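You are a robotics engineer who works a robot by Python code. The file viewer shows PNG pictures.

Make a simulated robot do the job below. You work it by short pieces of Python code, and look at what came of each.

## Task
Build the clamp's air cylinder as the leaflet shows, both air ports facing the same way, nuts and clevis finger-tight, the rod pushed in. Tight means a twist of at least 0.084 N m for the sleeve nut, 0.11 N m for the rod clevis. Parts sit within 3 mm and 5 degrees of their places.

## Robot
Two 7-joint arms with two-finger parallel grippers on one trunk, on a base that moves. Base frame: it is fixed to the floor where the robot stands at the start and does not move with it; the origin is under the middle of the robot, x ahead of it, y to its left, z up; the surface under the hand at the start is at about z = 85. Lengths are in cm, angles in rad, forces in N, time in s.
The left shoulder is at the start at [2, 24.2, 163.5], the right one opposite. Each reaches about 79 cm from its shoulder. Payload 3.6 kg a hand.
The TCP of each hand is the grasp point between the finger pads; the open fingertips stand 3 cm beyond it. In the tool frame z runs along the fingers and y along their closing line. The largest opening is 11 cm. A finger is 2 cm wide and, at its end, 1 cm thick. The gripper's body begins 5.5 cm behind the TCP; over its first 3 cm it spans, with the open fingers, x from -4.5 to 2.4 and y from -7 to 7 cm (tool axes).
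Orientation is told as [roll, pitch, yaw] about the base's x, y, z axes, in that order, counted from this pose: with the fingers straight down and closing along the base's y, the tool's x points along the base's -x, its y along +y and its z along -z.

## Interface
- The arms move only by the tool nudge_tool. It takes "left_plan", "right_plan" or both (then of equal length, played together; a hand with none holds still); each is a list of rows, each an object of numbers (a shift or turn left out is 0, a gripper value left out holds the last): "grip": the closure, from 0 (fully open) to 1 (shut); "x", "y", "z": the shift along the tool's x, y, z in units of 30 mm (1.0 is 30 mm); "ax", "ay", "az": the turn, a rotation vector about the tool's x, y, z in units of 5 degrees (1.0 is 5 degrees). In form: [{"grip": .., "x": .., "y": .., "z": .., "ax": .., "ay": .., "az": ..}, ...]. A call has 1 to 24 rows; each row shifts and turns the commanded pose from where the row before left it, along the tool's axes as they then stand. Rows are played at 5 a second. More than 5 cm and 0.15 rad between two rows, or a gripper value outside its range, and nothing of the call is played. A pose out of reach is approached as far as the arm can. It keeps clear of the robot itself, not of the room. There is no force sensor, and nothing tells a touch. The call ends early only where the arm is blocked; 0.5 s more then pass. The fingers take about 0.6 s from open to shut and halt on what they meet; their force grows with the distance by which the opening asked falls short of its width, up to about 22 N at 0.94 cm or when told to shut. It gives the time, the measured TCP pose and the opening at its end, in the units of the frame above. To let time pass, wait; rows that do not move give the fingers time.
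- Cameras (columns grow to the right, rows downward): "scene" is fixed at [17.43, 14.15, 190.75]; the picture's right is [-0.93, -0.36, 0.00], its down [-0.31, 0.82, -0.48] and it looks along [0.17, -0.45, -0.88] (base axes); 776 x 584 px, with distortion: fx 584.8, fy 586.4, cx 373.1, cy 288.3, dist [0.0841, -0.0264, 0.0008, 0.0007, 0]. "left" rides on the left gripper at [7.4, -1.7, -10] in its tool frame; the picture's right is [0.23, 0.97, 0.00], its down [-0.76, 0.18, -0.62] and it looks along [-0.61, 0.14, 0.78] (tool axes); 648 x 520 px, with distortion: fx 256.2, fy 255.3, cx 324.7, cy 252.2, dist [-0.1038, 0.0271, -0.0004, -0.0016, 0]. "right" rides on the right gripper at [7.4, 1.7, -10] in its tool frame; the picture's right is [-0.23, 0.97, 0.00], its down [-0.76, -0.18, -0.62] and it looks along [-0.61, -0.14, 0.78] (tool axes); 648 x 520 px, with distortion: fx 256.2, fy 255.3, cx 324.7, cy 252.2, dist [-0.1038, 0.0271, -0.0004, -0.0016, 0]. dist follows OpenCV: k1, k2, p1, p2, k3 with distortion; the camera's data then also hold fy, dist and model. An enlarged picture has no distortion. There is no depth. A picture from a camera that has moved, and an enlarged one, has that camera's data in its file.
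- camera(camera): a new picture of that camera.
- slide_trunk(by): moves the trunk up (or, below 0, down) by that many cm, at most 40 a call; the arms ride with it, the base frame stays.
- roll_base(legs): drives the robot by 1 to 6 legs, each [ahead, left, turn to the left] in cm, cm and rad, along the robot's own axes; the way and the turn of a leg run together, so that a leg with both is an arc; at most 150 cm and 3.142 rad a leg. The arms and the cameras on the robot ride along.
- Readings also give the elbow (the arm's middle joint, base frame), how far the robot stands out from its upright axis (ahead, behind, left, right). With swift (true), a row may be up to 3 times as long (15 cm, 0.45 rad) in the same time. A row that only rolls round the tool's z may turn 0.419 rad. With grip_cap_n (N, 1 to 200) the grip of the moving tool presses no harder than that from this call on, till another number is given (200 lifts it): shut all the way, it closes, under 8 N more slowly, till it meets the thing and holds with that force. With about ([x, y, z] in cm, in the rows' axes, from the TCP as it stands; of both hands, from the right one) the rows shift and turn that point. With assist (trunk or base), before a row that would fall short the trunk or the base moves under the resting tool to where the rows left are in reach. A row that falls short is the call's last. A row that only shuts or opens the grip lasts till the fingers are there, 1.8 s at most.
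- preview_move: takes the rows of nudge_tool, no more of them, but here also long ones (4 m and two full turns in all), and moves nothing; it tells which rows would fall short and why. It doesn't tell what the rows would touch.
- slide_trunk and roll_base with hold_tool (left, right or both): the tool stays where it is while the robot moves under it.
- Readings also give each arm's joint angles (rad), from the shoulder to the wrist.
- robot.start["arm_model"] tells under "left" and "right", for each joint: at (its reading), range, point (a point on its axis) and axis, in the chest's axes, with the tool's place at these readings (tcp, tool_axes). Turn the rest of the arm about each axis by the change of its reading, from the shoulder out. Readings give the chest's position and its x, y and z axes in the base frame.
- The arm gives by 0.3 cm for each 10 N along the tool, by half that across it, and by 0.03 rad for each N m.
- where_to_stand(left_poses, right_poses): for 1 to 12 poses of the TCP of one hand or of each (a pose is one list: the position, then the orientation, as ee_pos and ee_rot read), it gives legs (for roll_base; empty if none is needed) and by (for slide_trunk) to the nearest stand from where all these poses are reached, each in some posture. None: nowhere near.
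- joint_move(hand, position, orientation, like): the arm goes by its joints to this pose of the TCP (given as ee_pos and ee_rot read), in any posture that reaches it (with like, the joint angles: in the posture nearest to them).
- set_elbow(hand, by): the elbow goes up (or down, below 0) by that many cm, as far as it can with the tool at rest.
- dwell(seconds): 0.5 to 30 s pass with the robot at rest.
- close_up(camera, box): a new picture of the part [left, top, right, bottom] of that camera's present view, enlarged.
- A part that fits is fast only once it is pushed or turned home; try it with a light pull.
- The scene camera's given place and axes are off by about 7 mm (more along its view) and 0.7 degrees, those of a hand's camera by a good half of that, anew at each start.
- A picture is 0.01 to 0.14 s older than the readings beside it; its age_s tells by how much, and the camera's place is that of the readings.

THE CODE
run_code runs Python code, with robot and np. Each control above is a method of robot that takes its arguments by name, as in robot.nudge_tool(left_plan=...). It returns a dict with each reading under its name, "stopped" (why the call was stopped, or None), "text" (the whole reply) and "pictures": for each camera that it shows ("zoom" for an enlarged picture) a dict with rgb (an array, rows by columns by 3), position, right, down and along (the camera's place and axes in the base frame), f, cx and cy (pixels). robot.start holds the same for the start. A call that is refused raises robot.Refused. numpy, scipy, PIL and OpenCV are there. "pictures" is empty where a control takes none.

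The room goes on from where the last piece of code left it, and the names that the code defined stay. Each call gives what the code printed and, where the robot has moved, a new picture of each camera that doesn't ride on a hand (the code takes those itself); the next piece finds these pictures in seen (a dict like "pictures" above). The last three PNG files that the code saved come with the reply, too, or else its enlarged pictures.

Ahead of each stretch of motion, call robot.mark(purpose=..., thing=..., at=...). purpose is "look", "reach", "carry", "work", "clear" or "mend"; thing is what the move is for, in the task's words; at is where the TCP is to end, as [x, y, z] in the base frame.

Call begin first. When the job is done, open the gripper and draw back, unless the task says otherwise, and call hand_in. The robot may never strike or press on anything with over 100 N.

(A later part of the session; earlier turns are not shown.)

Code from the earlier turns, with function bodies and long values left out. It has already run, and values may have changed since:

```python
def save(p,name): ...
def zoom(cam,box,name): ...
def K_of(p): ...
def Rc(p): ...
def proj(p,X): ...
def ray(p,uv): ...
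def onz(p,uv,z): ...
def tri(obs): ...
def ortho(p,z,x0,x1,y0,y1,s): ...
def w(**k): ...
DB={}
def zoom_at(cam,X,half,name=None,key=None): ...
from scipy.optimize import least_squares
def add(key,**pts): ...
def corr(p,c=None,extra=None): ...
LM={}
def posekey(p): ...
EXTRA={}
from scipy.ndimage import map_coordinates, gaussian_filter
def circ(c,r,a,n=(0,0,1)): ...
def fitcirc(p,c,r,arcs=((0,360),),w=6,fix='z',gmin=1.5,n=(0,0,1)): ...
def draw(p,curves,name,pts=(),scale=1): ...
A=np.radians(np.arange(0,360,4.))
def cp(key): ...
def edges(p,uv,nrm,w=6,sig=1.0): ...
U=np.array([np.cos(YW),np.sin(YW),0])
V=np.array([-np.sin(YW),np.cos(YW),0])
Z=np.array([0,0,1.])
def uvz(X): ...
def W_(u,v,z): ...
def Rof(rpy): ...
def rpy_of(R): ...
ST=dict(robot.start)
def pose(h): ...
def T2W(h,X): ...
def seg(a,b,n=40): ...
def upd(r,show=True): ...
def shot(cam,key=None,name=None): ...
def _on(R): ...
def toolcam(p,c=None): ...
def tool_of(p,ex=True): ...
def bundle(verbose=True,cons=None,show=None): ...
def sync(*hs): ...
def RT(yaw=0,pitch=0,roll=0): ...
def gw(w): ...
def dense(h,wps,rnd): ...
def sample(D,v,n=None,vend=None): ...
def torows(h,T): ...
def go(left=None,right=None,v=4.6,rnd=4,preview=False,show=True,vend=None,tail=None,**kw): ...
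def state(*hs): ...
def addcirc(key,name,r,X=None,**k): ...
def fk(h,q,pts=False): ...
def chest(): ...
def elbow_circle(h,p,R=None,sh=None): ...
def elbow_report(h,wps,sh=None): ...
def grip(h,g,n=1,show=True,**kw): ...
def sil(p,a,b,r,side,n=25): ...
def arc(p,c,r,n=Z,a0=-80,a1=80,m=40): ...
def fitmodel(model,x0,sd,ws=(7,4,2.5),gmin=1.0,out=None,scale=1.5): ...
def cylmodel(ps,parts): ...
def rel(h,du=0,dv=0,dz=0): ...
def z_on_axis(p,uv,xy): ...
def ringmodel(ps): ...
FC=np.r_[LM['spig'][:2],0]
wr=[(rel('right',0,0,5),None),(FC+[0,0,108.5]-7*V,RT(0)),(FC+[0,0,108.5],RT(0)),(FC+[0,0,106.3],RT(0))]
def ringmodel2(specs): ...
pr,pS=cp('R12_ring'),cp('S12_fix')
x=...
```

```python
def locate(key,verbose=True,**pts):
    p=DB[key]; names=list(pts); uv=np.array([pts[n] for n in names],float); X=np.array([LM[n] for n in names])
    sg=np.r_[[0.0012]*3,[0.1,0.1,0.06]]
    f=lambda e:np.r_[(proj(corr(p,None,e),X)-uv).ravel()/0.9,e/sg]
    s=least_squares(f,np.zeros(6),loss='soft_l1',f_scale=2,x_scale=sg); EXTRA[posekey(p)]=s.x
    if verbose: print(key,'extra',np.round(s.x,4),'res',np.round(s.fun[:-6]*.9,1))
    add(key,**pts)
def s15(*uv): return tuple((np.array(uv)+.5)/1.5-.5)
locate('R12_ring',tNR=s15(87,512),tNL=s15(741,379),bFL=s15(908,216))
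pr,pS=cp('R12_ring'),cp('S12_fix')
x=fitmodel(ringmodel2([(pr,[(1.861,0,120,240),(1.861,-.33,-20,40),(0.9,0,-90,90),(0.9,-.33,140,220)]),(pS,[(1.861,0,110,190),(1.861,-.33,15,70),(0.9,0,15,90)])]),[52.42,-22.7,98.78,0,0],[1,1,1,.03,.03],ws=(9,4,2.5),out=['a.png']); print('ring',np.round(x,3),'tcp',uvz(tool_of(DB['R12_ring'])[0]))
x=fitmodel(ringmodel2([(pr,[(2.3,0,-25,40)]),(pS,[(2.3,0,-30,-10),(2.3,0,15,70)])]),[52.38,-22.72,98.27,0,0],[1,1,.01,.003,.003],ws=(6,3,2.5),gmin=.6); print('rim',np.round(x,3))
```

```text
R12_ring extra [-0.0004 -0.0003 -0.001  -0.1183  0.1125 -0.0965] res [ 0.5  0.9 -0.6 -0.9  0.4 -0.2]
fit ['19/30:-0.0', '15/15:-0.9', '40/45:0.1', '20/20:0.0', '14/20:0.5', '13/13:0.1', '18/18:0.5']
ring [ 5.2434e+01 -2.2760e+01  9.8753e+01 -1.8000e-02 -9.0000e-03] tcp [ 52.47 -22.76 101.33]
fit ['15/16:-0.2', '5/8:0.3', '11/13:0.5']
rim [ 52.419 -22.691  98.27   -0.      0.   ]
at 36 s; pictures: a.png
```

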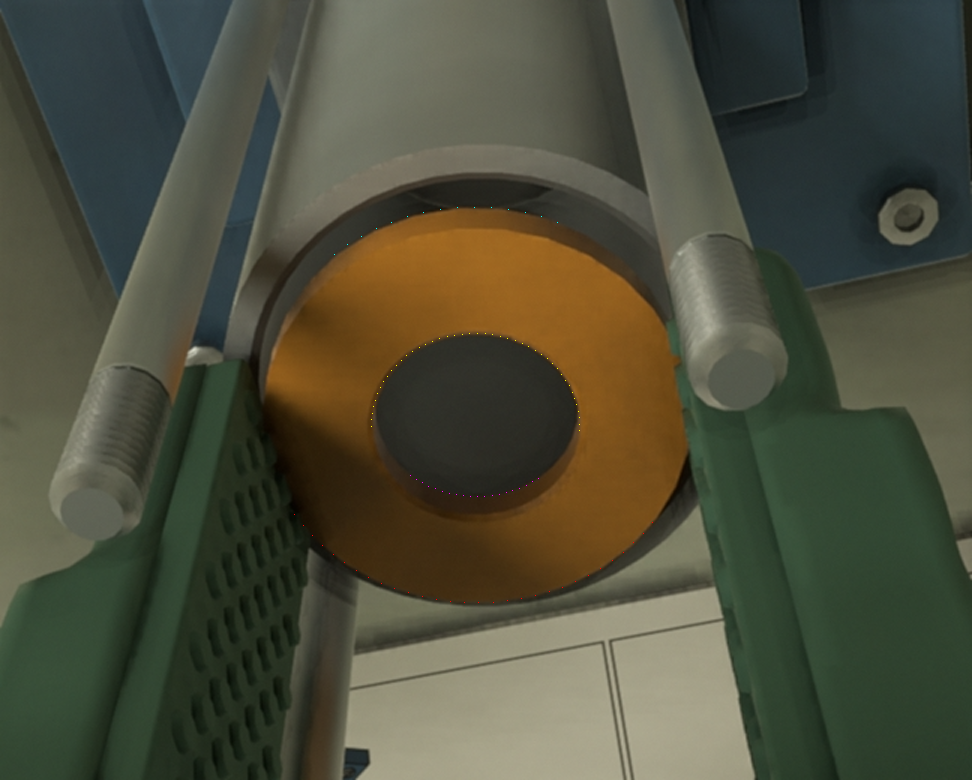

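```python
robot.mark(purpose='clear',thing='first bumper ring',at=np.round(FC+[0,0,109],1).tolist())
grip('right',gw(5.0),show=False)
p=zoom_at('right',FC+[0,0,98.5],75,'a.png')
```

```text
at 37 s; pictures: scene, a.png
```

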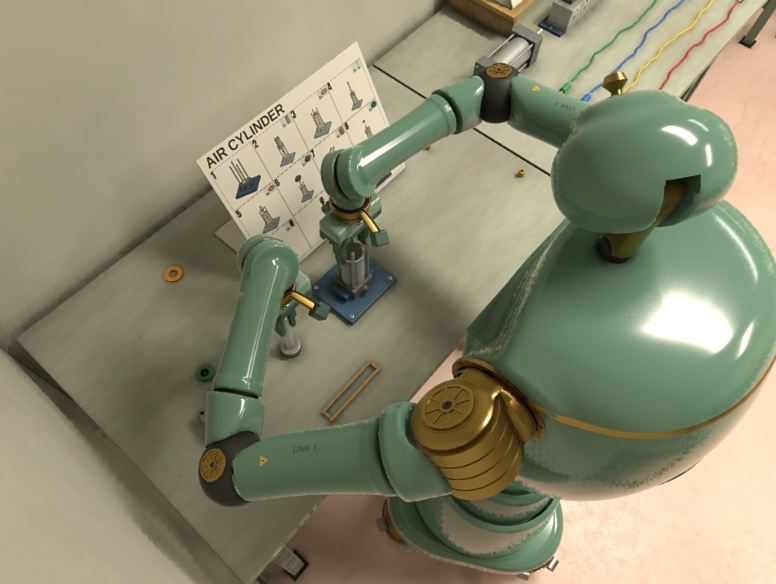

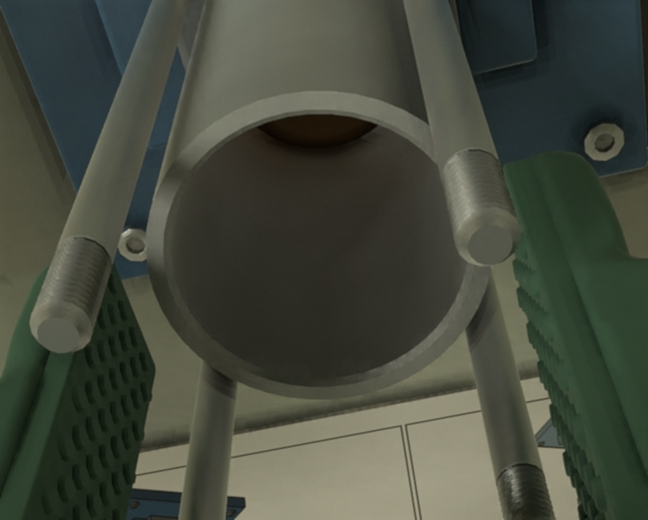

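```python
go(right=[(rel('right',0,0,5.5),None),(rel('right',1.5,-0.5,9),None)],v=3.5,rnd=1.5)
p=zoom_at('right',FC+[0,0,95],60,None,'R13_in'); q=cp('R13_in')
im=np.clip(255*(p['rgb']/255.)**0.55,0,255).astype(np.uint8); q2=dict(q,rgb=im)
draw(q2,[circ(FC+[0,0,90.07],1.86,A),circ(FC+[0,0,90.07],0.9,A),circ(FC+[0,0,98.27],2.3,A)],'a.png',scale=1.5)
```

```text
right uvz [ 53.97 -23.16 110.38] rpy [ 0.   0.1 -0.1] err [-0.07  0.01 -0.06] [ 0.04  0.11 -0.14] w 5.0 elbow [ 44.94 -50.84 127.78] q [ 1.66  0.18 -1.52  1.54  2.23 -1.98  2.02]
t 38.1 chest [ 11.91 -24.14 127.56]
at 38 s; pictures: scene, a.png
```

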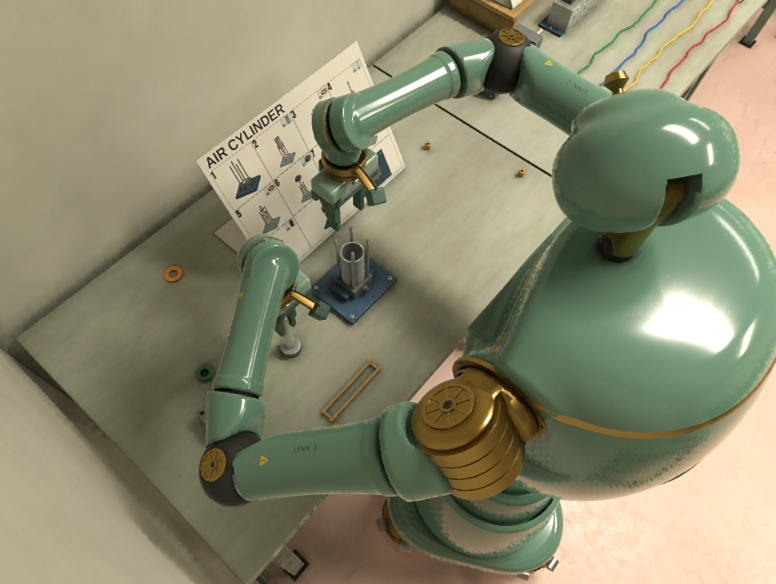

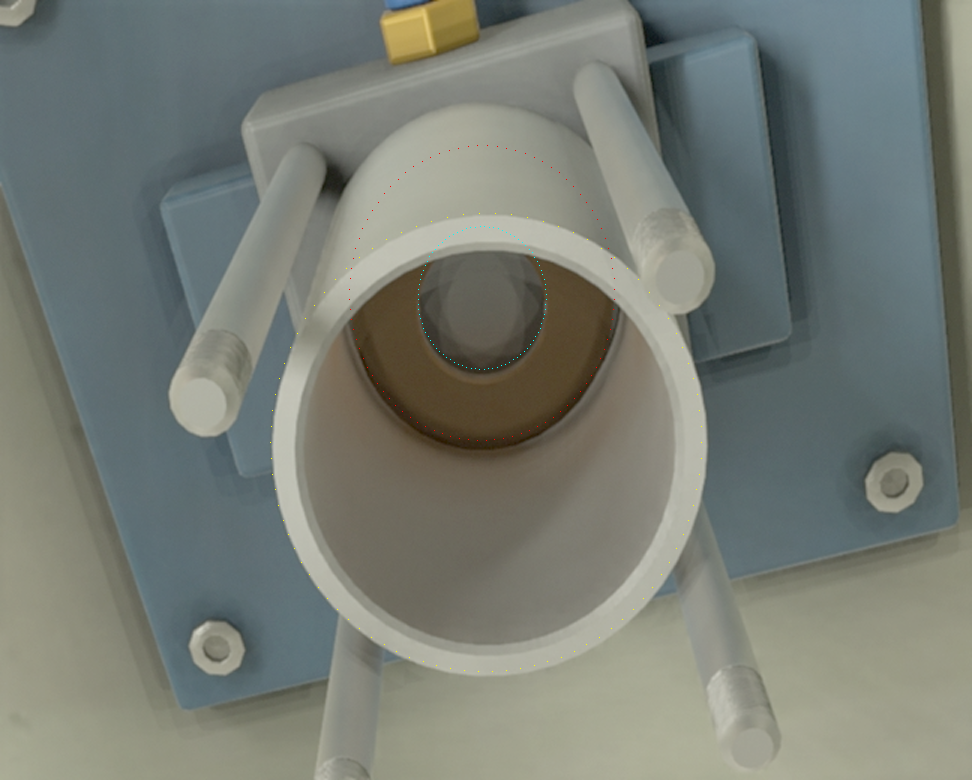

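```python
add('R13_in',tNR=s15(201,402),tNL=s15(681,275),tFL=s15(753,745),bFR=s15(216,647),bFL=s15(893,482))
wl=[(rel('left',0,0,12),None),(FC+[0,0,118]+7*V-0.18*U,RT(0)),(FC+[0,0,118]-0.18*U,RT(0)),(FC+[0,0,116.6]-0.18*U,RT(0))]
wr=[(W_(52,-45,112.5),RT(0),gw(3.5))]
elbow_report('left',wl)
go(left=wl,right=wr,preview=True,rnd=3)
```

```text
[ 51.77  -4.17 110.26] dist 38.2 r 23.3 centre [ 34.69  -2.26 128.43] max v 20.9 min z 105.2
[ 52.21 -15.72 118.  ] dist 42.6 r 21.3 centre [ 34.57  -8.46 132.59] max v 11.3 min z 111.8
[ 52.21 -22.72 118.  ] dist 45.6 r 19.7 centre [ 34.37 -12.12 132.54] max v 4.9 min z 113.3
[ 52.21 -22.72 116.6 ] dist 45.4 r 19.8 centre [ 34.38 -12.13 131.8 ] max v 5.0 min z 112.3
10 rows; every row is in reach
at 38 s; pictures: scene
```

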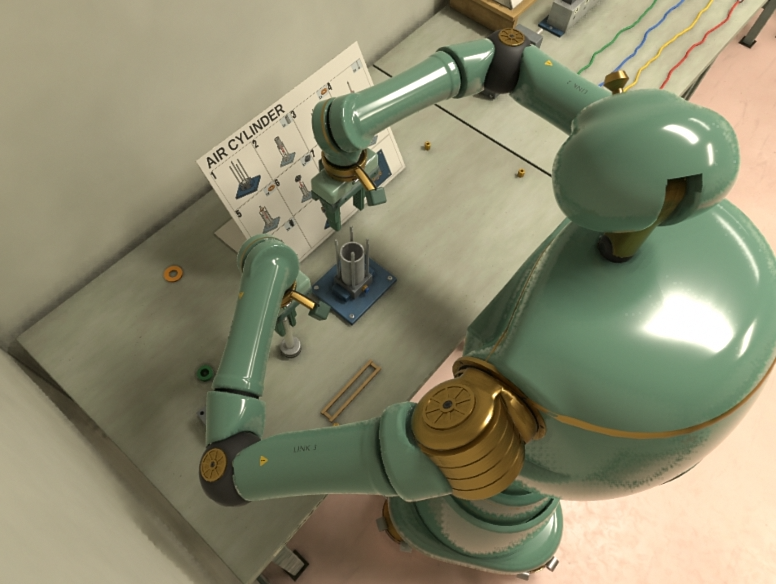

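```python
robot.mark(purpose='carry',thing='piston rod',at=np.round(FC+[0,0,103],1).tolist())
go(left=wl,right=wr,v=3.8,rnd=3)
zoom_at('left',FC+[0,0,106],85,'a.png','L14_rod'); zoom_at('scene',FC+[0,0,105],65,'b.png','S14_fix'); zoom_at('right',FC+[0,0,98],90,'c.png','R14_fix');
```

```text
left uvz [ 52.35 -22.83 116.29] rpy [-0.1  0.2 -0.2] err [ 0.14 -0.11 -0.31] [-0.03  0.25 -0.2 ] w 1.55 elbow [ 44.86   4.09 127.83] q [ 1.66  0.22 -1.32  1.63  2.44 -2.31  2.26]
right uvz [ 51.88 -45.14 112.31] rpy [-0.2 -0.2 -0.1] err [-0.12 -0.14 -0.19] [-0.22 -0.1  -0.08] w 3.54 elbow [ 36.96 -69.78 128.46] q [ 1.69  0.84 -1.48  1.96  2.33 -2.06  1.82]
t 41.1 chest [ 12.11 -24.2  127.37]
at 41 s; pictures: scene, a.png, b.png, c.png
```

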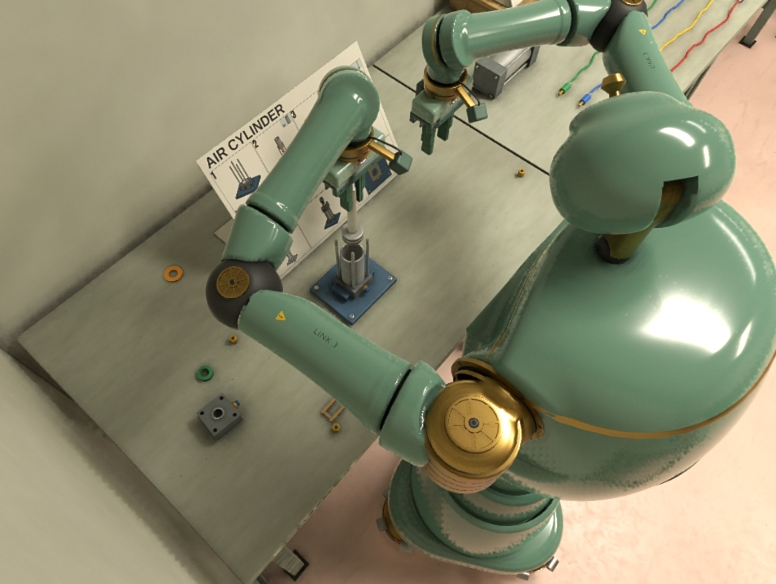

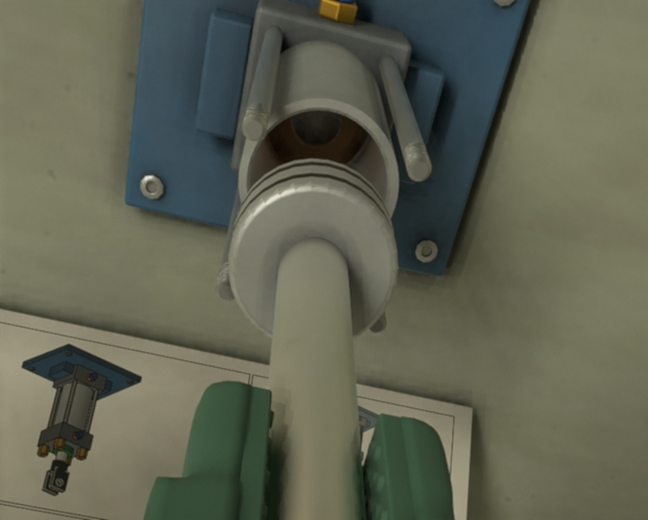

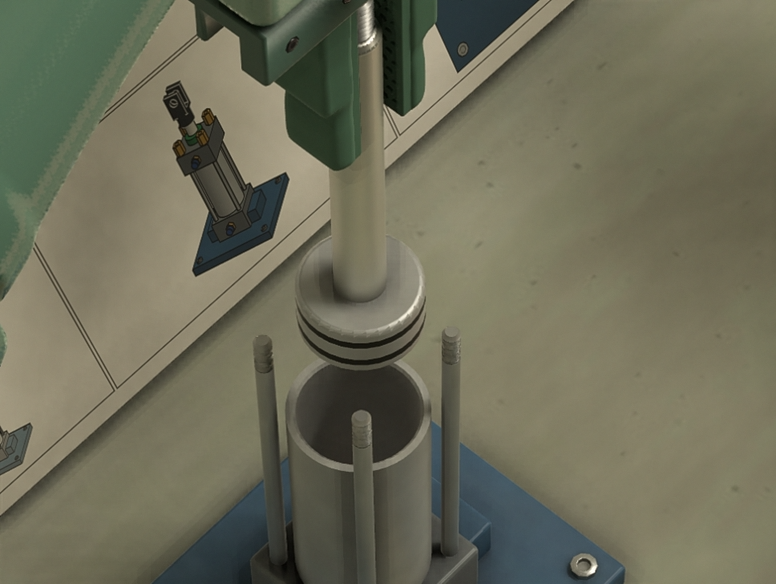

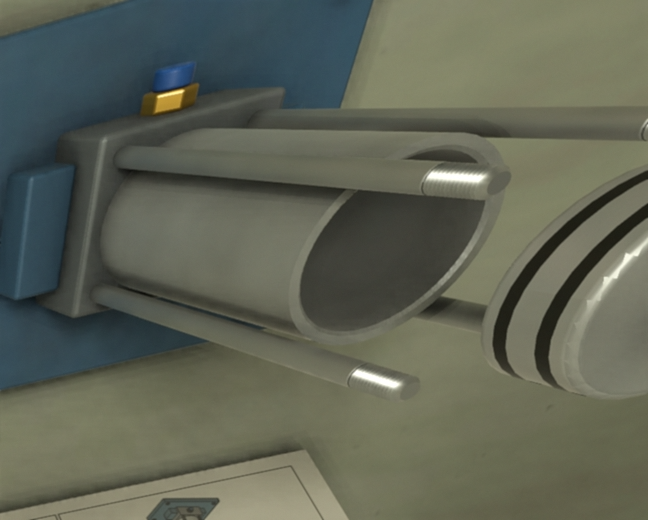

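```python
locate('L14_rod',tNR=(253,130),tNL=(419,171),bFR=(151.5,187),bFL=(426,251))
locate('R14_fix',tNR=(498,179),tFR=(411,388))
def pistonmodel(specs):
    def m(x):
        b=W_(*x[:3]); ax=x[3]*U+x[4]*V+Z; ax/=np.linalg.norm(ax); r,rr=x[5],x[6]; o=[]
        for p,pa in specs:
            if 'b' in pa: o.append((p,arc(p,b+ax*0.12,r,ax,*pa['b'])))
            if 'B' in pa: o.append((p,arc(p,b+ax*x[7],r,ax,*pa['B']))); o.append((p,arc(p,b+ax*x[8],r,ax,*pa['B'])))
            if 's' in pa: o+=[(p,sil(p,b+ax*pa['s'][0],b+ax*pa['s'][1],rr,s)) for s in(-1,1)]
            if 'S' in pa: o+=[(p,sil(p,b+ax*.3,b+ax*1.5,r,s,8)) for s in pa['S']]
        return o
    return m
pl,pS,pr=cp('L14_rod'),cp('S14_fix'),cp('R14_fix')
x=fitmodel(pistonmodel([(pl,dict(b=(-55,55),s=(5,9.5),S=(-1,1))),(pS,dict(b=(-70,70),s=(4.8,8),S=(-1,1))),(pr,dict(b=(-45,50)))]),[52.33,-22.8,103.3,0,0,1.95,0.79,0.6,1.3],[1,1,1,.05,.05,.1,.05,.1,.1],ws=(8,4,2.5),out=['a.png','b.png','c.png']); print(np.round(x,3),uvz(tool_of(DB['L14_rod'])[0]))
```

```text
L14_rod extra [ 0.0001  0.0003 -0.0001 -0.0912  0.0194 -0.0059] res [ 0.2 -0.  -0.2 -0.6 -0.2  0.4  0.1  0.4]
R14_fix extra [ 0.0001 -0.0004  0.0001 -0.0142 -0.009  -0.031 ] res [ 0.5  0.7 -0.6 -1. ]
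fit ['24/40:-0.4', '22/25:-0.1', '17/25:-0.3', '3/8:-1.1', '8/8:0.1', '35/40:-0.9', '20/25:-0.1', '24/25:0.3', '4/8:-0.6', '5/8:0.0', '37/40:0.2']
[ 5.2381e+01 -2.2922e+01  1.0330e+02 -1.6000e-02  1.0000e-02  1.8850e+00
  7.9800e-01  6.0000e-01  1.3000e+00] [ 52.28 -22.83 116.22]
at 41 s; pictures: a.png, b.png, c.png
```

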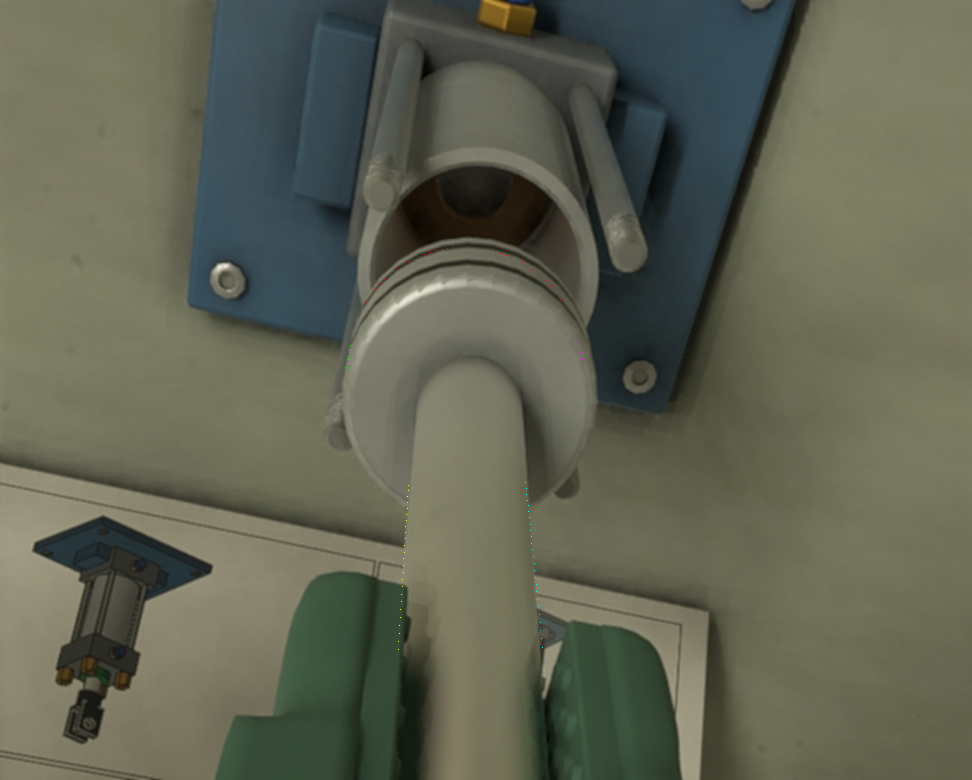

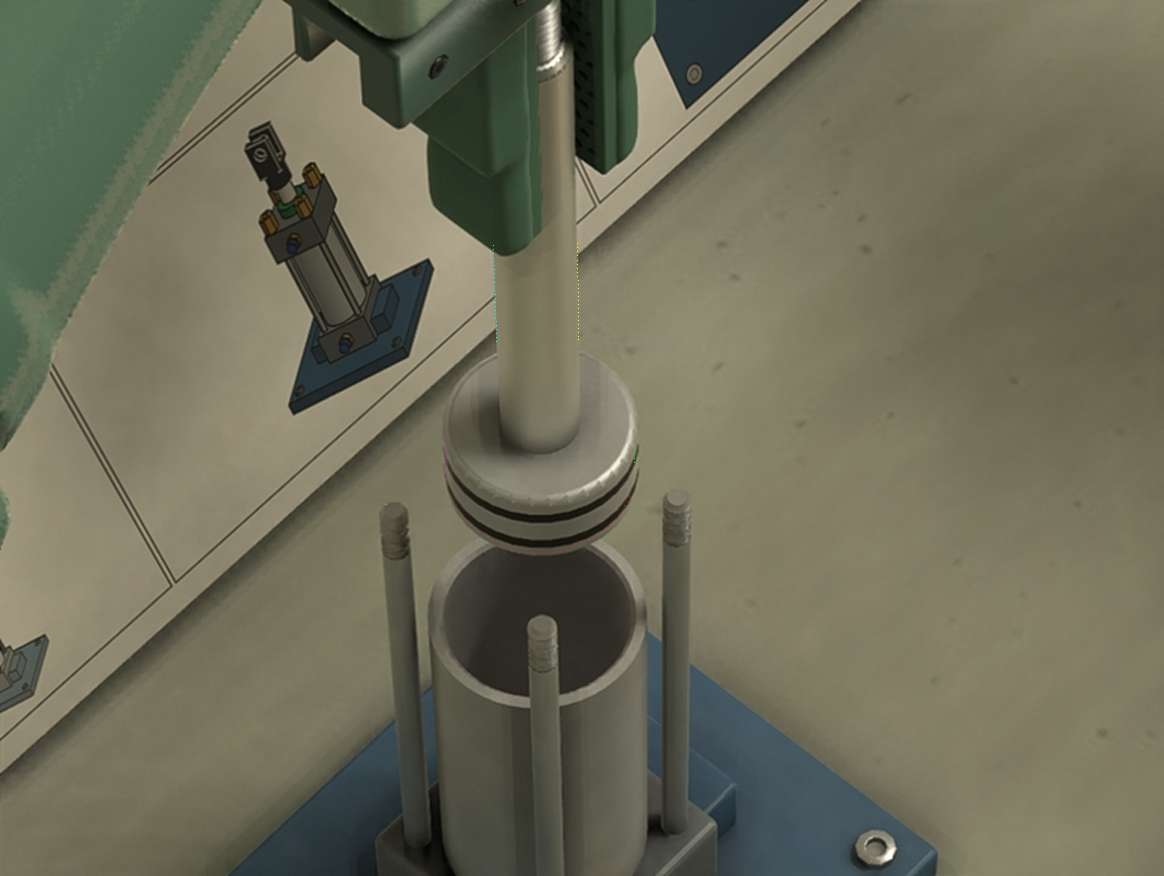

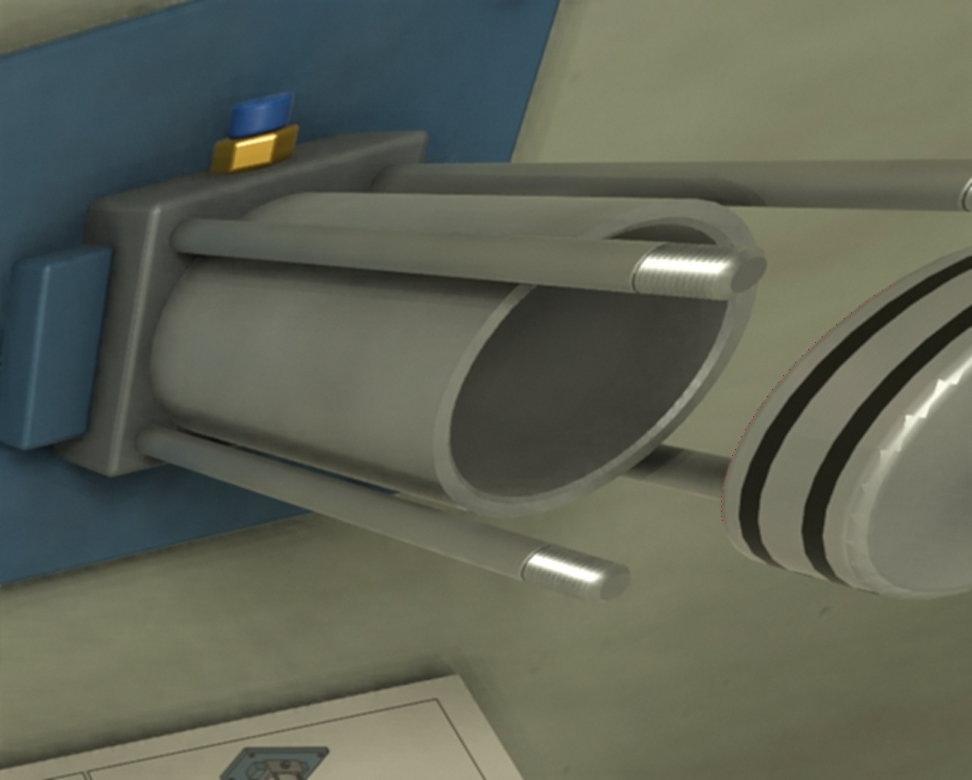

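```python
def valley(p,uv,nrm,w=6,sig=1.6):
    im=gaussian_filter(p['rgb'].astype(float).mean(2),sig)
    t=np.arange(-w,w+.01,0.25); P=uv[:,None,:]+t[None,:,None]*nrm[:,None,:]
    g=-map_coordinates(im,[P[...,1],P[...,0]],order=1,mode='nearest'); g=gaussian_filter(g,(0,8))
    i=g.argmax(1); H,W=im.shape; q=uv+t[i][:,None]*nrm
    ok=(i>0)&(i<len(t)-1)&(q[:,0]>2)&(q[:,0]<W-3)&(q[:,1]>2)&(q[:,1]<H-3)
    return q,(g.max(1)-g.min(1))*ok/3
def fitmodel(model,x0,sd,ws=(7,4,2.5),gmin=1.0,out=None,scale=1.5,verbose=True):
    x0=np.array(x0,float); x=x0.copy(); sd=np.array(sd,float)
    for w in ws:
        M=[]
        for it in model(x):
            p,X=it[:2]
            uv=proj(p,X); tg=np.gradient(uv,axis=0); tg/=np.linalg.norm(tg,axis=1)[:,None]; nr=np.c_[tg[:,1],-tg[:,0]]
            q,g=(valley(p,uv,nr,max(w,4)) if len(it)>2 and it[2]=='v' else edges(p,uv,nr,w)); M.append((q,nr,g>gmin))
        res=lambda x:[(((proj(it[0],it[1])-q)*nr).sum(1))[ok] for it,(q,nr,ok) in zip(model(x),M)]
        s=least_squares(lambda x:np.concatenate(res(x)+[(x-x0)/sd*3]),x,loss='cauchy',f_scale=1.0); x=s.x
    if verbose: print('fit',[ '%d/%d:%.1f'%(m[2].sum(),len(m[2]),np.median(r) if len(r) else 0) for r,m in zip(res(x),M)])
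    if out:
        ps=[]
        for it in model(x):
            if not any(it[0] is a for a in ps): ps.append(it[0])
        for p,nm in zip(ps,out):
            if nm: draw(p,[it[1] for it in model(x) if it[0] is p],nm,scale=scale)
    return x
def pistonmodel(specs):
    def m(x):
        b=W_(*x[:3]); ax=x[3]*U+x[4]*V+Z; ax/=np.linalg.norm(ax); r,rr=x[5],x[6]; o=[]
        for p,pa in specs:
            if 'B' in pa: o.append((p,arc(p,b+ax*0.45,r,ax,*pa['B']),'v')); o.append((p,arc(p,b+ax*x[7],r,ax,*pa['B']),'v'))
            if 's' in pa: o+=[(p,sil(p,b+ax*pa['s'][0],b+ax*pa['s'][1],rr,s)) for s in(-1,1)]
            if 'S' in pa: o+=[(p,sil(p,b+ax*.3,b+ax*1.5,r,s,8)) for s in pa['S']]
        return o
    return m
x=fitmodel(pistonmodel([(pl,dict(B=(-50,50),s=(3,9.5))),(pS,dict(B=(-70,70),s=(2.5,8),S=(-1,1))),(pr,dict(B=(-55,40)))]),[52.3,-22.85,103.25,0,0,1.94,0.8,1.25],[1,1,1,.05,.05,.1,.05,.2],ws=(6,4,2.5),out=['a.png','b.png','c.png'],scale=1); print(np.round(x,3),uvz(tool_of(DB['L14_rod'])[0]))
XP=x.copy()
```

```text
fit ['16/40:0.7', '39/40:-0.0', '22/25:0.1', '17/25:-0.1', '40/40:-0.2', '40/40:0.0', '22/25:-0.1', '24/25:-0.0', '6/8:-0.1', '2/8:-0.3', '16/40:-0.2', '1/40:1.0']
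[ 5.22720e+01 -2.28580e+01  1.03499e+02  0.00000e+00  1.00000e-03
  1.96700e+00  7.98000e-01  1.34000e+00] [ 52.28 -22.83 116.22]
at 41 s; pictures: a.png, b.png, c.png
```

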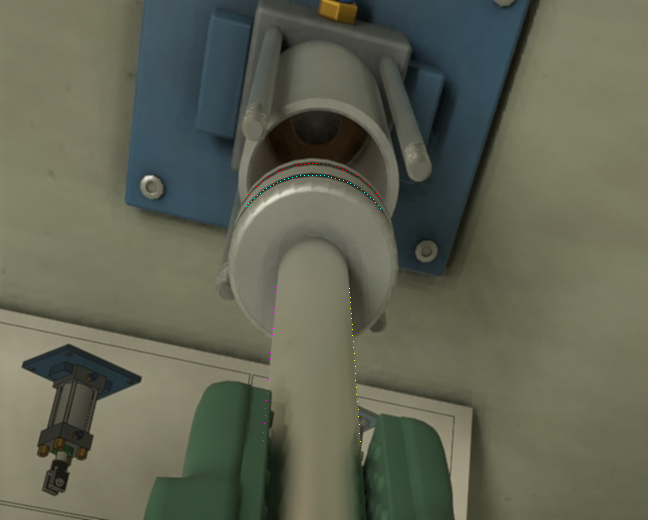

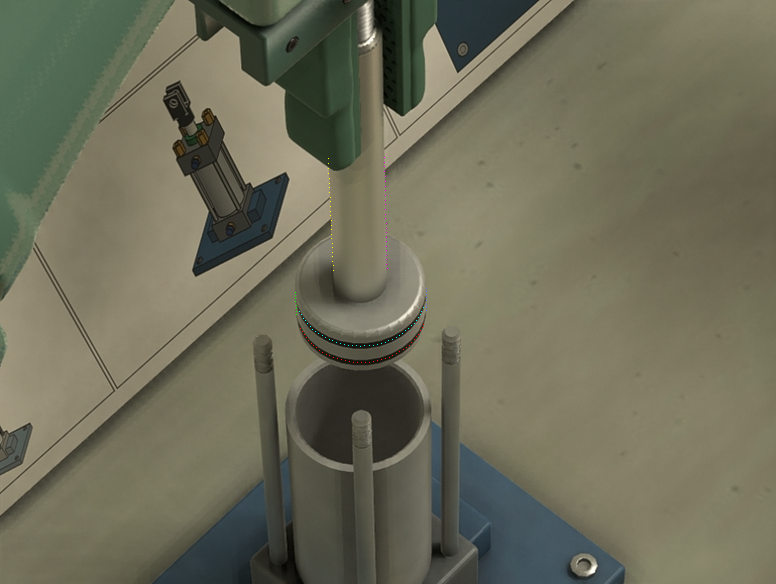

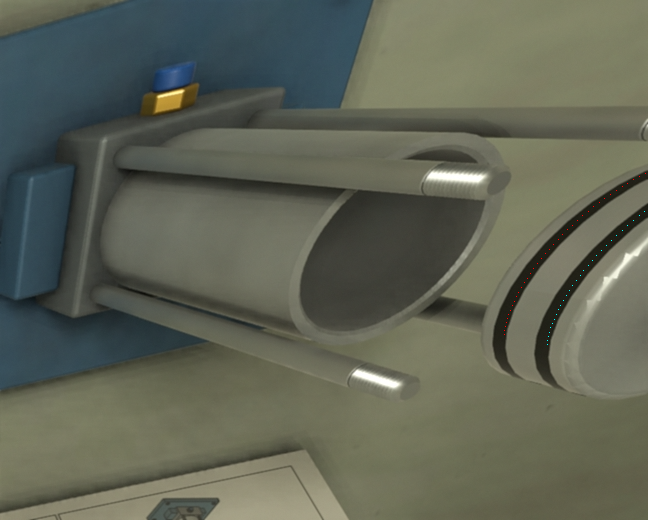

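```python
go(left=[(rel('left',0.12,0.16,-4.55),None)],v=1.5)
zoom_at('left',FC+[0,0,102],85,'a.png','L15_rod'); zoom_at('scene',FC+[0,0,101],65,None,'S15_fix'); zoom_at('right',FC+[0,0,98],90,None,'R15_fix')
pS,pr=cp('S15_fix'),cp('R15_fix')
x=fitmodel(pistonmodel([(pS,dict(B=(15,70),s=(2.5,8))),(pS,dict(B=(-70,-15))),(pr,dict(B=(-5,60)))]),[52.39,-22.7,98.95,0,0,1.967,0.8,1.34],[1,1,1,.003,.003,.003,.003,.003],ws=(6,4,2.5),out=['b.png','c.png'],scale=1); print(np.round(x,3))
```

```text
left uvz [ 52.46 -22.6  111.81] rpy [-0.1  0.3 -0.1] err [ 0.12 -0.04 -0.24] [ 0.05  0.29 -0.14] w 1.55 elbow [ 44.75   4.28 124.34] q [ 1.53  0.23 -1.31  1.66  2.3  -2.28  2.23]
t 43.4 chest [ 12.06 -24.13 127.33]
fit ['31/40:0.5', '37/40:0.1', '13/25:-0.5', '21/25:-0.1', '32/40:0.2', '36/40:-0.4', '39/40:-0.5', '31/40:0.0']
[ 5.2402e+01 -2.2608e+01  9.8946e+01  1.0000e-03  0.0000e+00  1.9670e+00
  7.5800e-01  1.3400e+00]
at 43 s; pictures: scene, a.png, b.png, c.png
```

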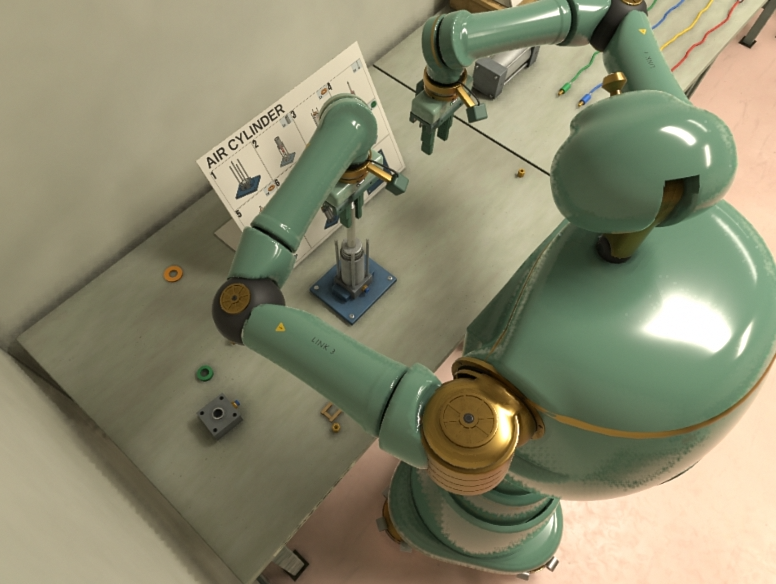

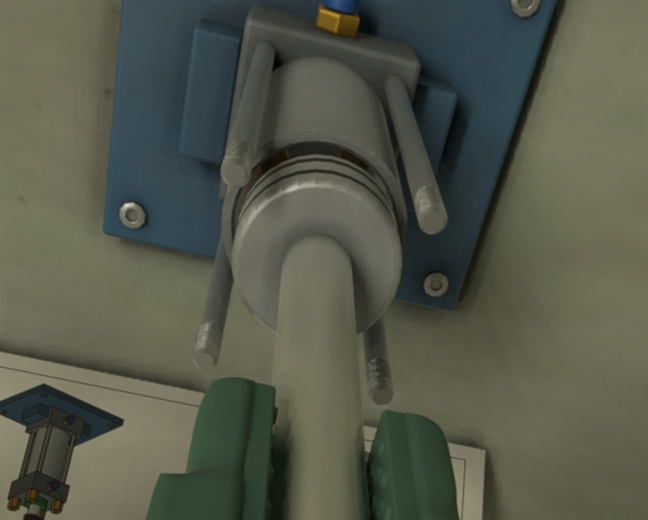

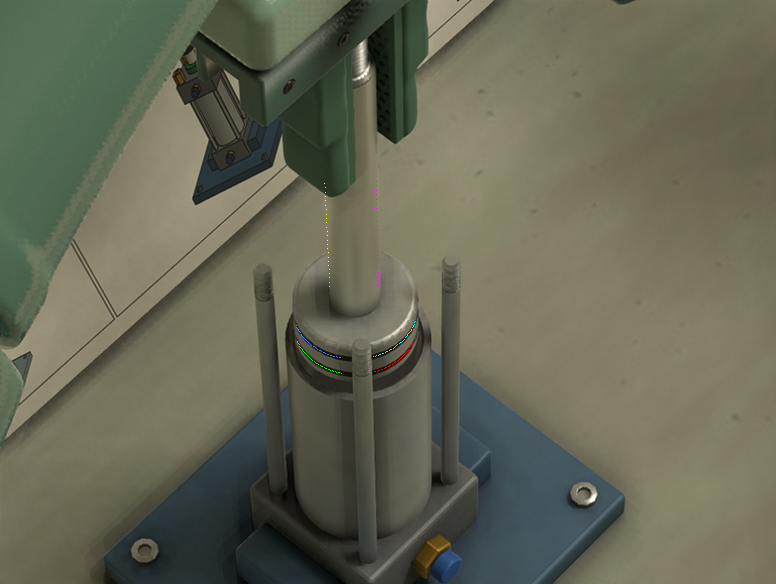

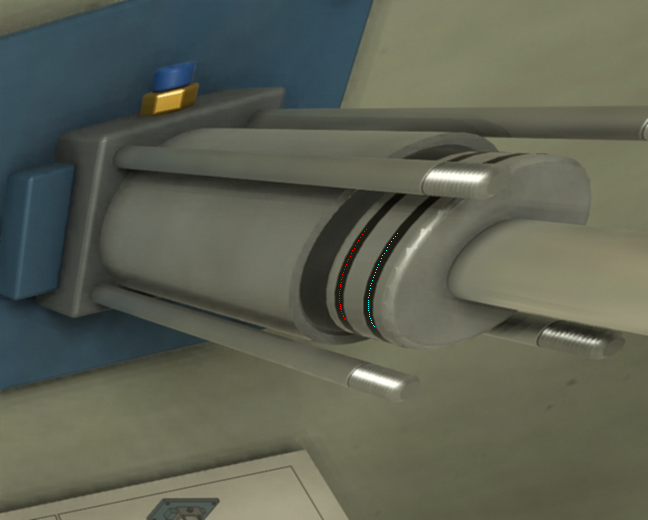

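```python
locate('L15_rod',tNR=(234,177),tNL=(433,222),bFR=(132,215.5),bFL=(435.5,285),tFR=(204,361),tFL=(382,396.5),bNL=(524.5,4))
pl=cp('L15_rod')
x=fitmodel(pistonmodel([(pl,dict(B=(-40,50),s=(3,9.5))),(pS,dict(B=(15,70))),(pS,dict(B=(-70,-15))),(pr,dict(B=(-5,60)))]),[52.4,-22.62,98.95,0,0,1.967,0.8,1.34],[1,1,1,.03,.03,.003,.003,.003],ws=(5,4,2.5)); print(np.round(x,3),uvz(tool_of(DB['L15_rod'])[0]))
d=np.array([52.385,-22.705])-x[:2]; print(d)
assert np.abs(d).max()<0.2
go(left=[(rel('left',d[0],d[1],-0.25),None),(rel('left',d[0],d[1],-2.8),None)],v=0.5,rnd=0.2)
zoom_at('left',FC+[0,0,101],85,'a.png','L16_rod'); zoom_at('right',FC+[0,0,98],90,'b.png','R16_fix');
```

```text
L15_rod extra [-0.0006 -0.0001  0.0001 -0.0936  0.0398  0.0441] res [ 0.5 -1.2 -0.1  0.8 -0.1  0.9  0.   0.7  0.3 -0.3 -1.4  0.7  0.6 -1.8]
fit ['16/40:0.2', '37/40:-0.3', '25/25:0.0', '20/25:0.5', '27/40:0.2', '35/40:0.2', '31/40:0.3', '34/40:-0.2', '40/40:0.2', '40/40:-0.2']
[ 5.2377e+01 -2.2627e+01  9.9060e+01  1.6000e-02  3.0000e-03  2.0330e+00
  8.0000e-01  1.3400e+00] [ 52.39 -22.61 111.68]
[ 0.00843765 -0.07799731]
left uvz [ 52.36 -22.65 108.96] rpy [-0.1  0.3 -0.1] err [ 0.01 -0.01 -0.29] [ 0.05  0.29 -0.14] w 1.55 elbow [ 44.64   4.46 121.6 ] q [ 1.44  0.23 -1.3   1.66  2.21 -2.28  2.21]
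t 45.4 chest [ 11.89 -24.15 127.67]
at 45 s; pictures: scene, a.png, b.png
```

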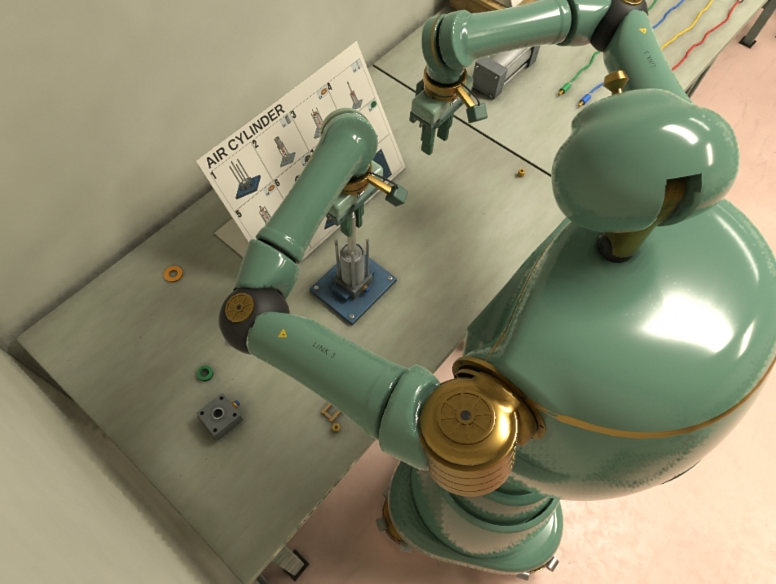

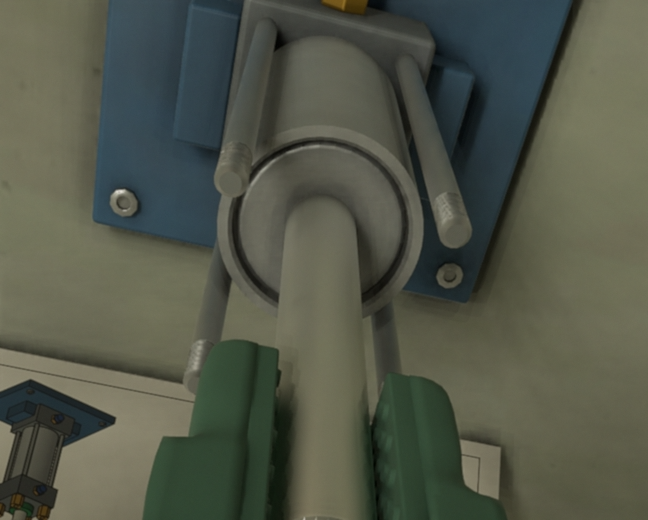

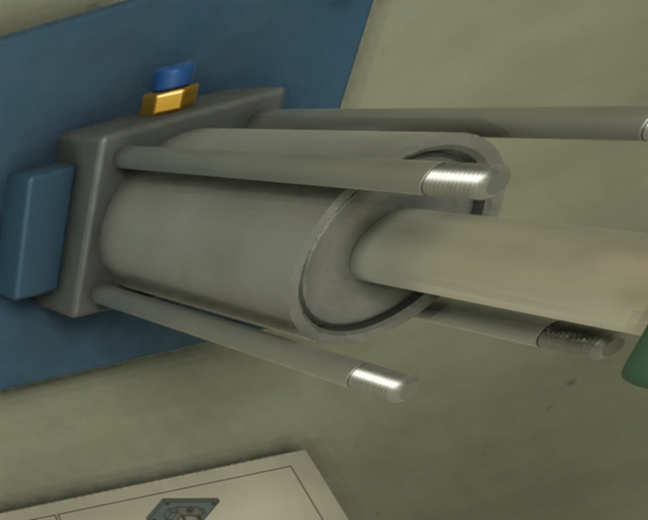

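```python
go(left=[(rel('left',0,0,-6.3),None)],v=1.2,vend=4)
zoom_at('left',FC+[0,0,100],100,'a.png','L17_rod'); zoom_at('scene',FC+[0,0,100],65,'b.png','S17_fix'); print(uvz(tool_of(DB['L17_rod'])[0]))
```

```text
left uvz [ 52.37 -22.73 103.1 ] rpy [ 0.1 -0.1 -0.2] err [ 0.03 -0.09  0.15] [ 0.09 -0.09 -0.2 ] w 1.55 elbow [ 43.3    4.19 117.05] q [ 1.28  0.22 -1.29  1.65  2.01 -2.23  2.13]
t 47.4 chest [ 11.89 -24.17 127.76]
[ 52.5  -22.76 103.1 ]
at 47 s; pictures: scene, a.png, b.png
```

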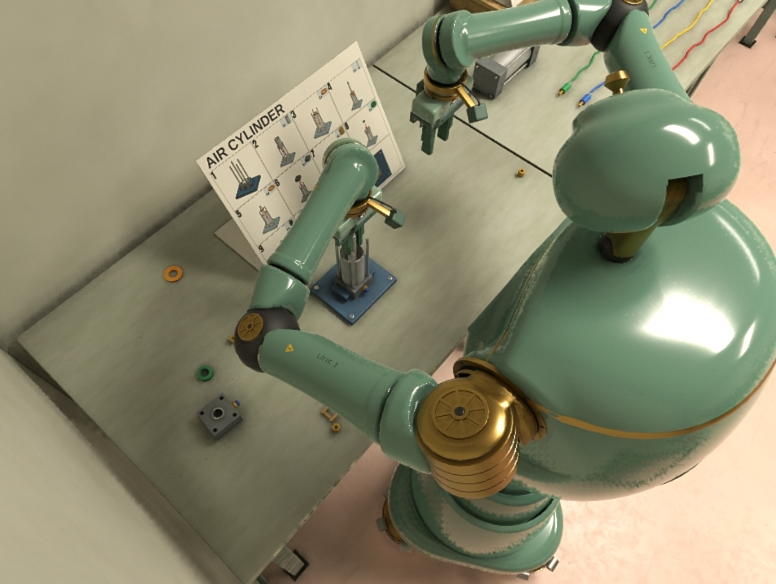

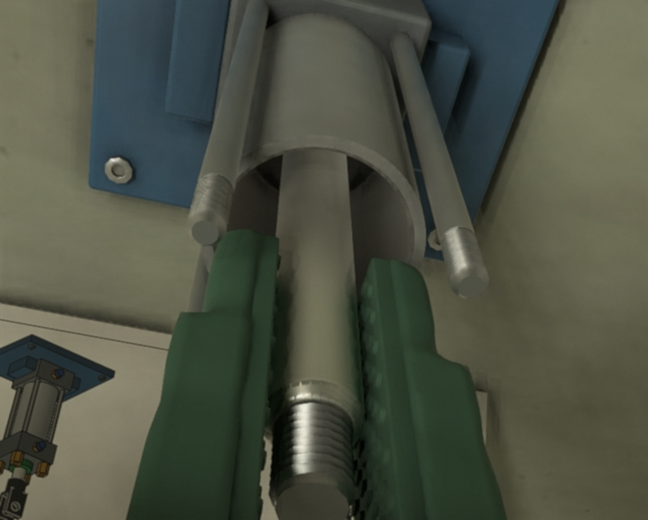

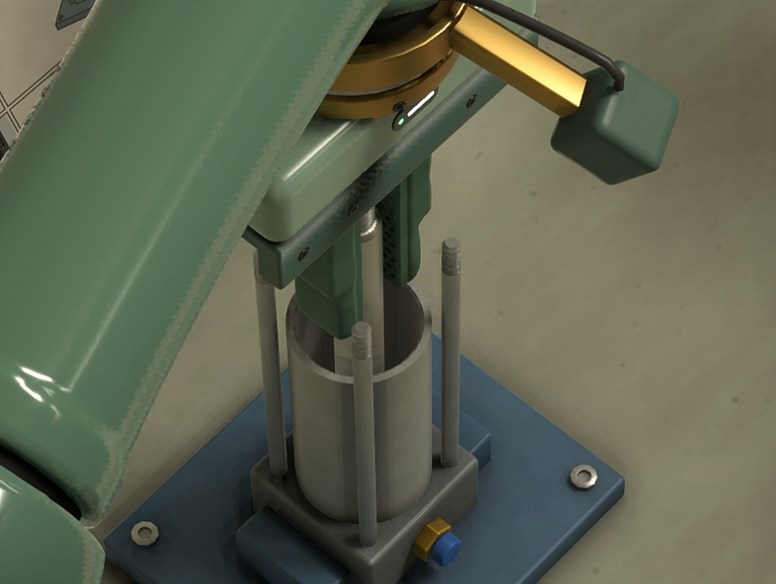

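```python
robot.mark(purpose='clear',thing='piston rod',at=np.round(FC+[0,0,110],1).tolist())
grip('left',gw(3.0),show=False)
RL=LM['ringL'].copy()
wl=[(rel('left',0,0,7.8),None),(W_(57,-12,111),RT(0),gw(4)),(W_(66,0,106),RT(0),gw(5.2))]
elbow_report('left',wl)
robot.mark(purpose='reach',thing='second bumper ring',at=np.round(np.r_[RL[:2],88.0],1).tolist())
go(left=wl,v=4.2,rnd=2.5)
shot('left','L18','a.png'); zoom_at('scene',FC+[0,0,99],65,'b.png','S18_fix'); zoom('scene',[400,230,640,584],'c.png');
```

```text
[ 52.34 -22.64 110.75] dist 44.7 r 20.2 centre [ 34.5  -12.12 128.75] max v 5.3 min z 108.6
[ 57. -12. 111.] dist 44.8 r 20.1 centre [ 36.99  -6.41 128.89] max v 13.0 min z 108.8
[ 66.  -0. 106.] dist 52.2 r 15.1 centre [4.1320e+01 2.0000e-02 1.2623e+02] max v 15.1 min z 111.2
left uvz [6.5990e+01 1.0000e-02 1.0578e+02] rpy [ 0.2  0.6 -0.1] err [-0.01  0.01 -0.22] [ 0.36  0.48 -0.08] w 5.25 elbow [ 40.97  13.15 118.77] q [ 1.28  0.5  -0.96  1.24  1.98 -2.34  1.44]
t 51.0 chest [ 11.9  -24.12 127.43]
c.png (584, 776, 3) {'position': array([ 17.43,  14.15, 190.75]), 'right': array([-0.9346, -0.3556,  0.    ]), 'down': array([-0.3113,  0.8182, -0.4833]), 'along': array([ 0.1719, -0.4517, -0.8754]), 'f': 983.2, 'cx': 145.2, 'cy': 97.5, 'age_s': 0.053}
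at 51 s; pictures: scene, a.png, b.png, c.png
```

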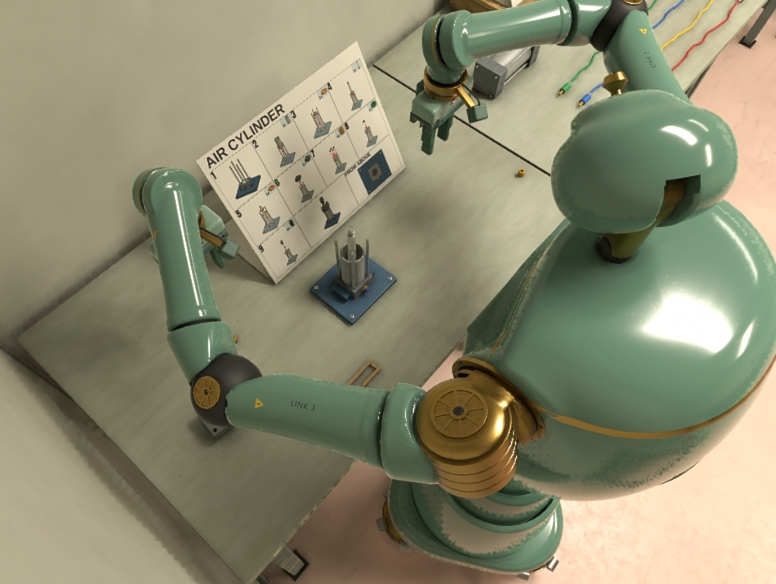

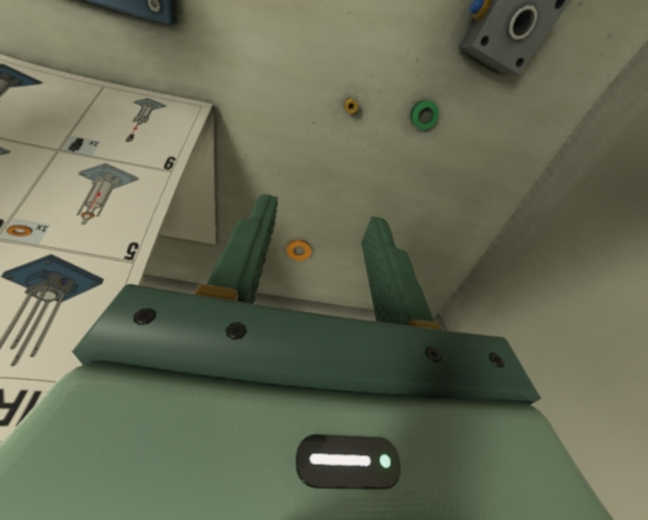

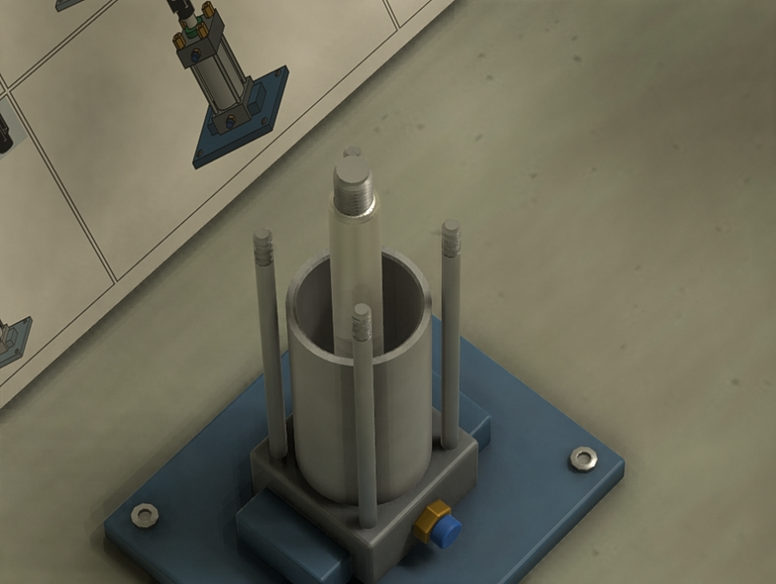

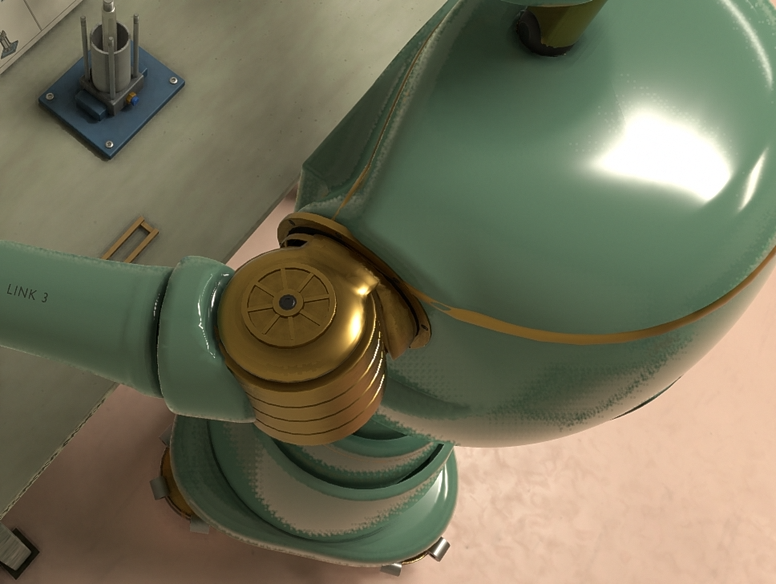

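```python
zoom_at('left',RL,54,None,'L18_ring'); addcirc('L18_ring','ringL',0.9,w=7)
r=upd(robot.roll_base(legs=[[0,0,-0.68]],hold_tool='left')); print(ST['chest axes'],ST['stands out'])
sync()
wl=[(np.r_[RL[:2],98.],RT(0)),(np.r_[RL[:2],88.],RT(0))]
elbow_report('left',wl); go(left=wl,preview=True)
```

```text
L18_ring ringL [8.222e+01 1.000e-02 8.545e+01] r 0.897 e 0.08 n 120 [307.6 275.1]
left uvz [ 66.07  -0.25 105.85] rpy(deg, table) [ 0.06  0.11 -0.43] w 5.25 elbow [ 44.89  17.25 134.35] q [ 0.73  1.88 -0.96  1.93  2.13 -1.45  1.2 ]
right uvz [ 28.94 -67.63 112.42] rpy(deg, table) [ -0.11  -0.17 -39.04] w 3.54 elbow [  1.78 -77.21 128.47] q [ 1.68  0.84 -1.48  1.96  2.32 -2.05  1.82]
t 56.9 base [0.03, -26.04, -1.039] chest [ 11.32 -25.98 127.55]
[[0.5032, -0.8605, -0.0798], [0.8632, 0.5049, -0.0001], [0.0404, -0.0688, 0.9968]] [48.2, 28.8, 61.7, 52.0]
[82.13  0.18 98.  ] dist 55.7 r 11.6 centre [ 56.38  -3.92 121.96] max v 7.5 min z 110.6
[82.13  0.18 88.  ] dist 58.4 r 7.5 centre [ 56.26  -3.94 116.77] max v 3.5 min z 109.7
9 rows; every row is in reach
at 57 s; pictures: scene, 247_zoom.png
```

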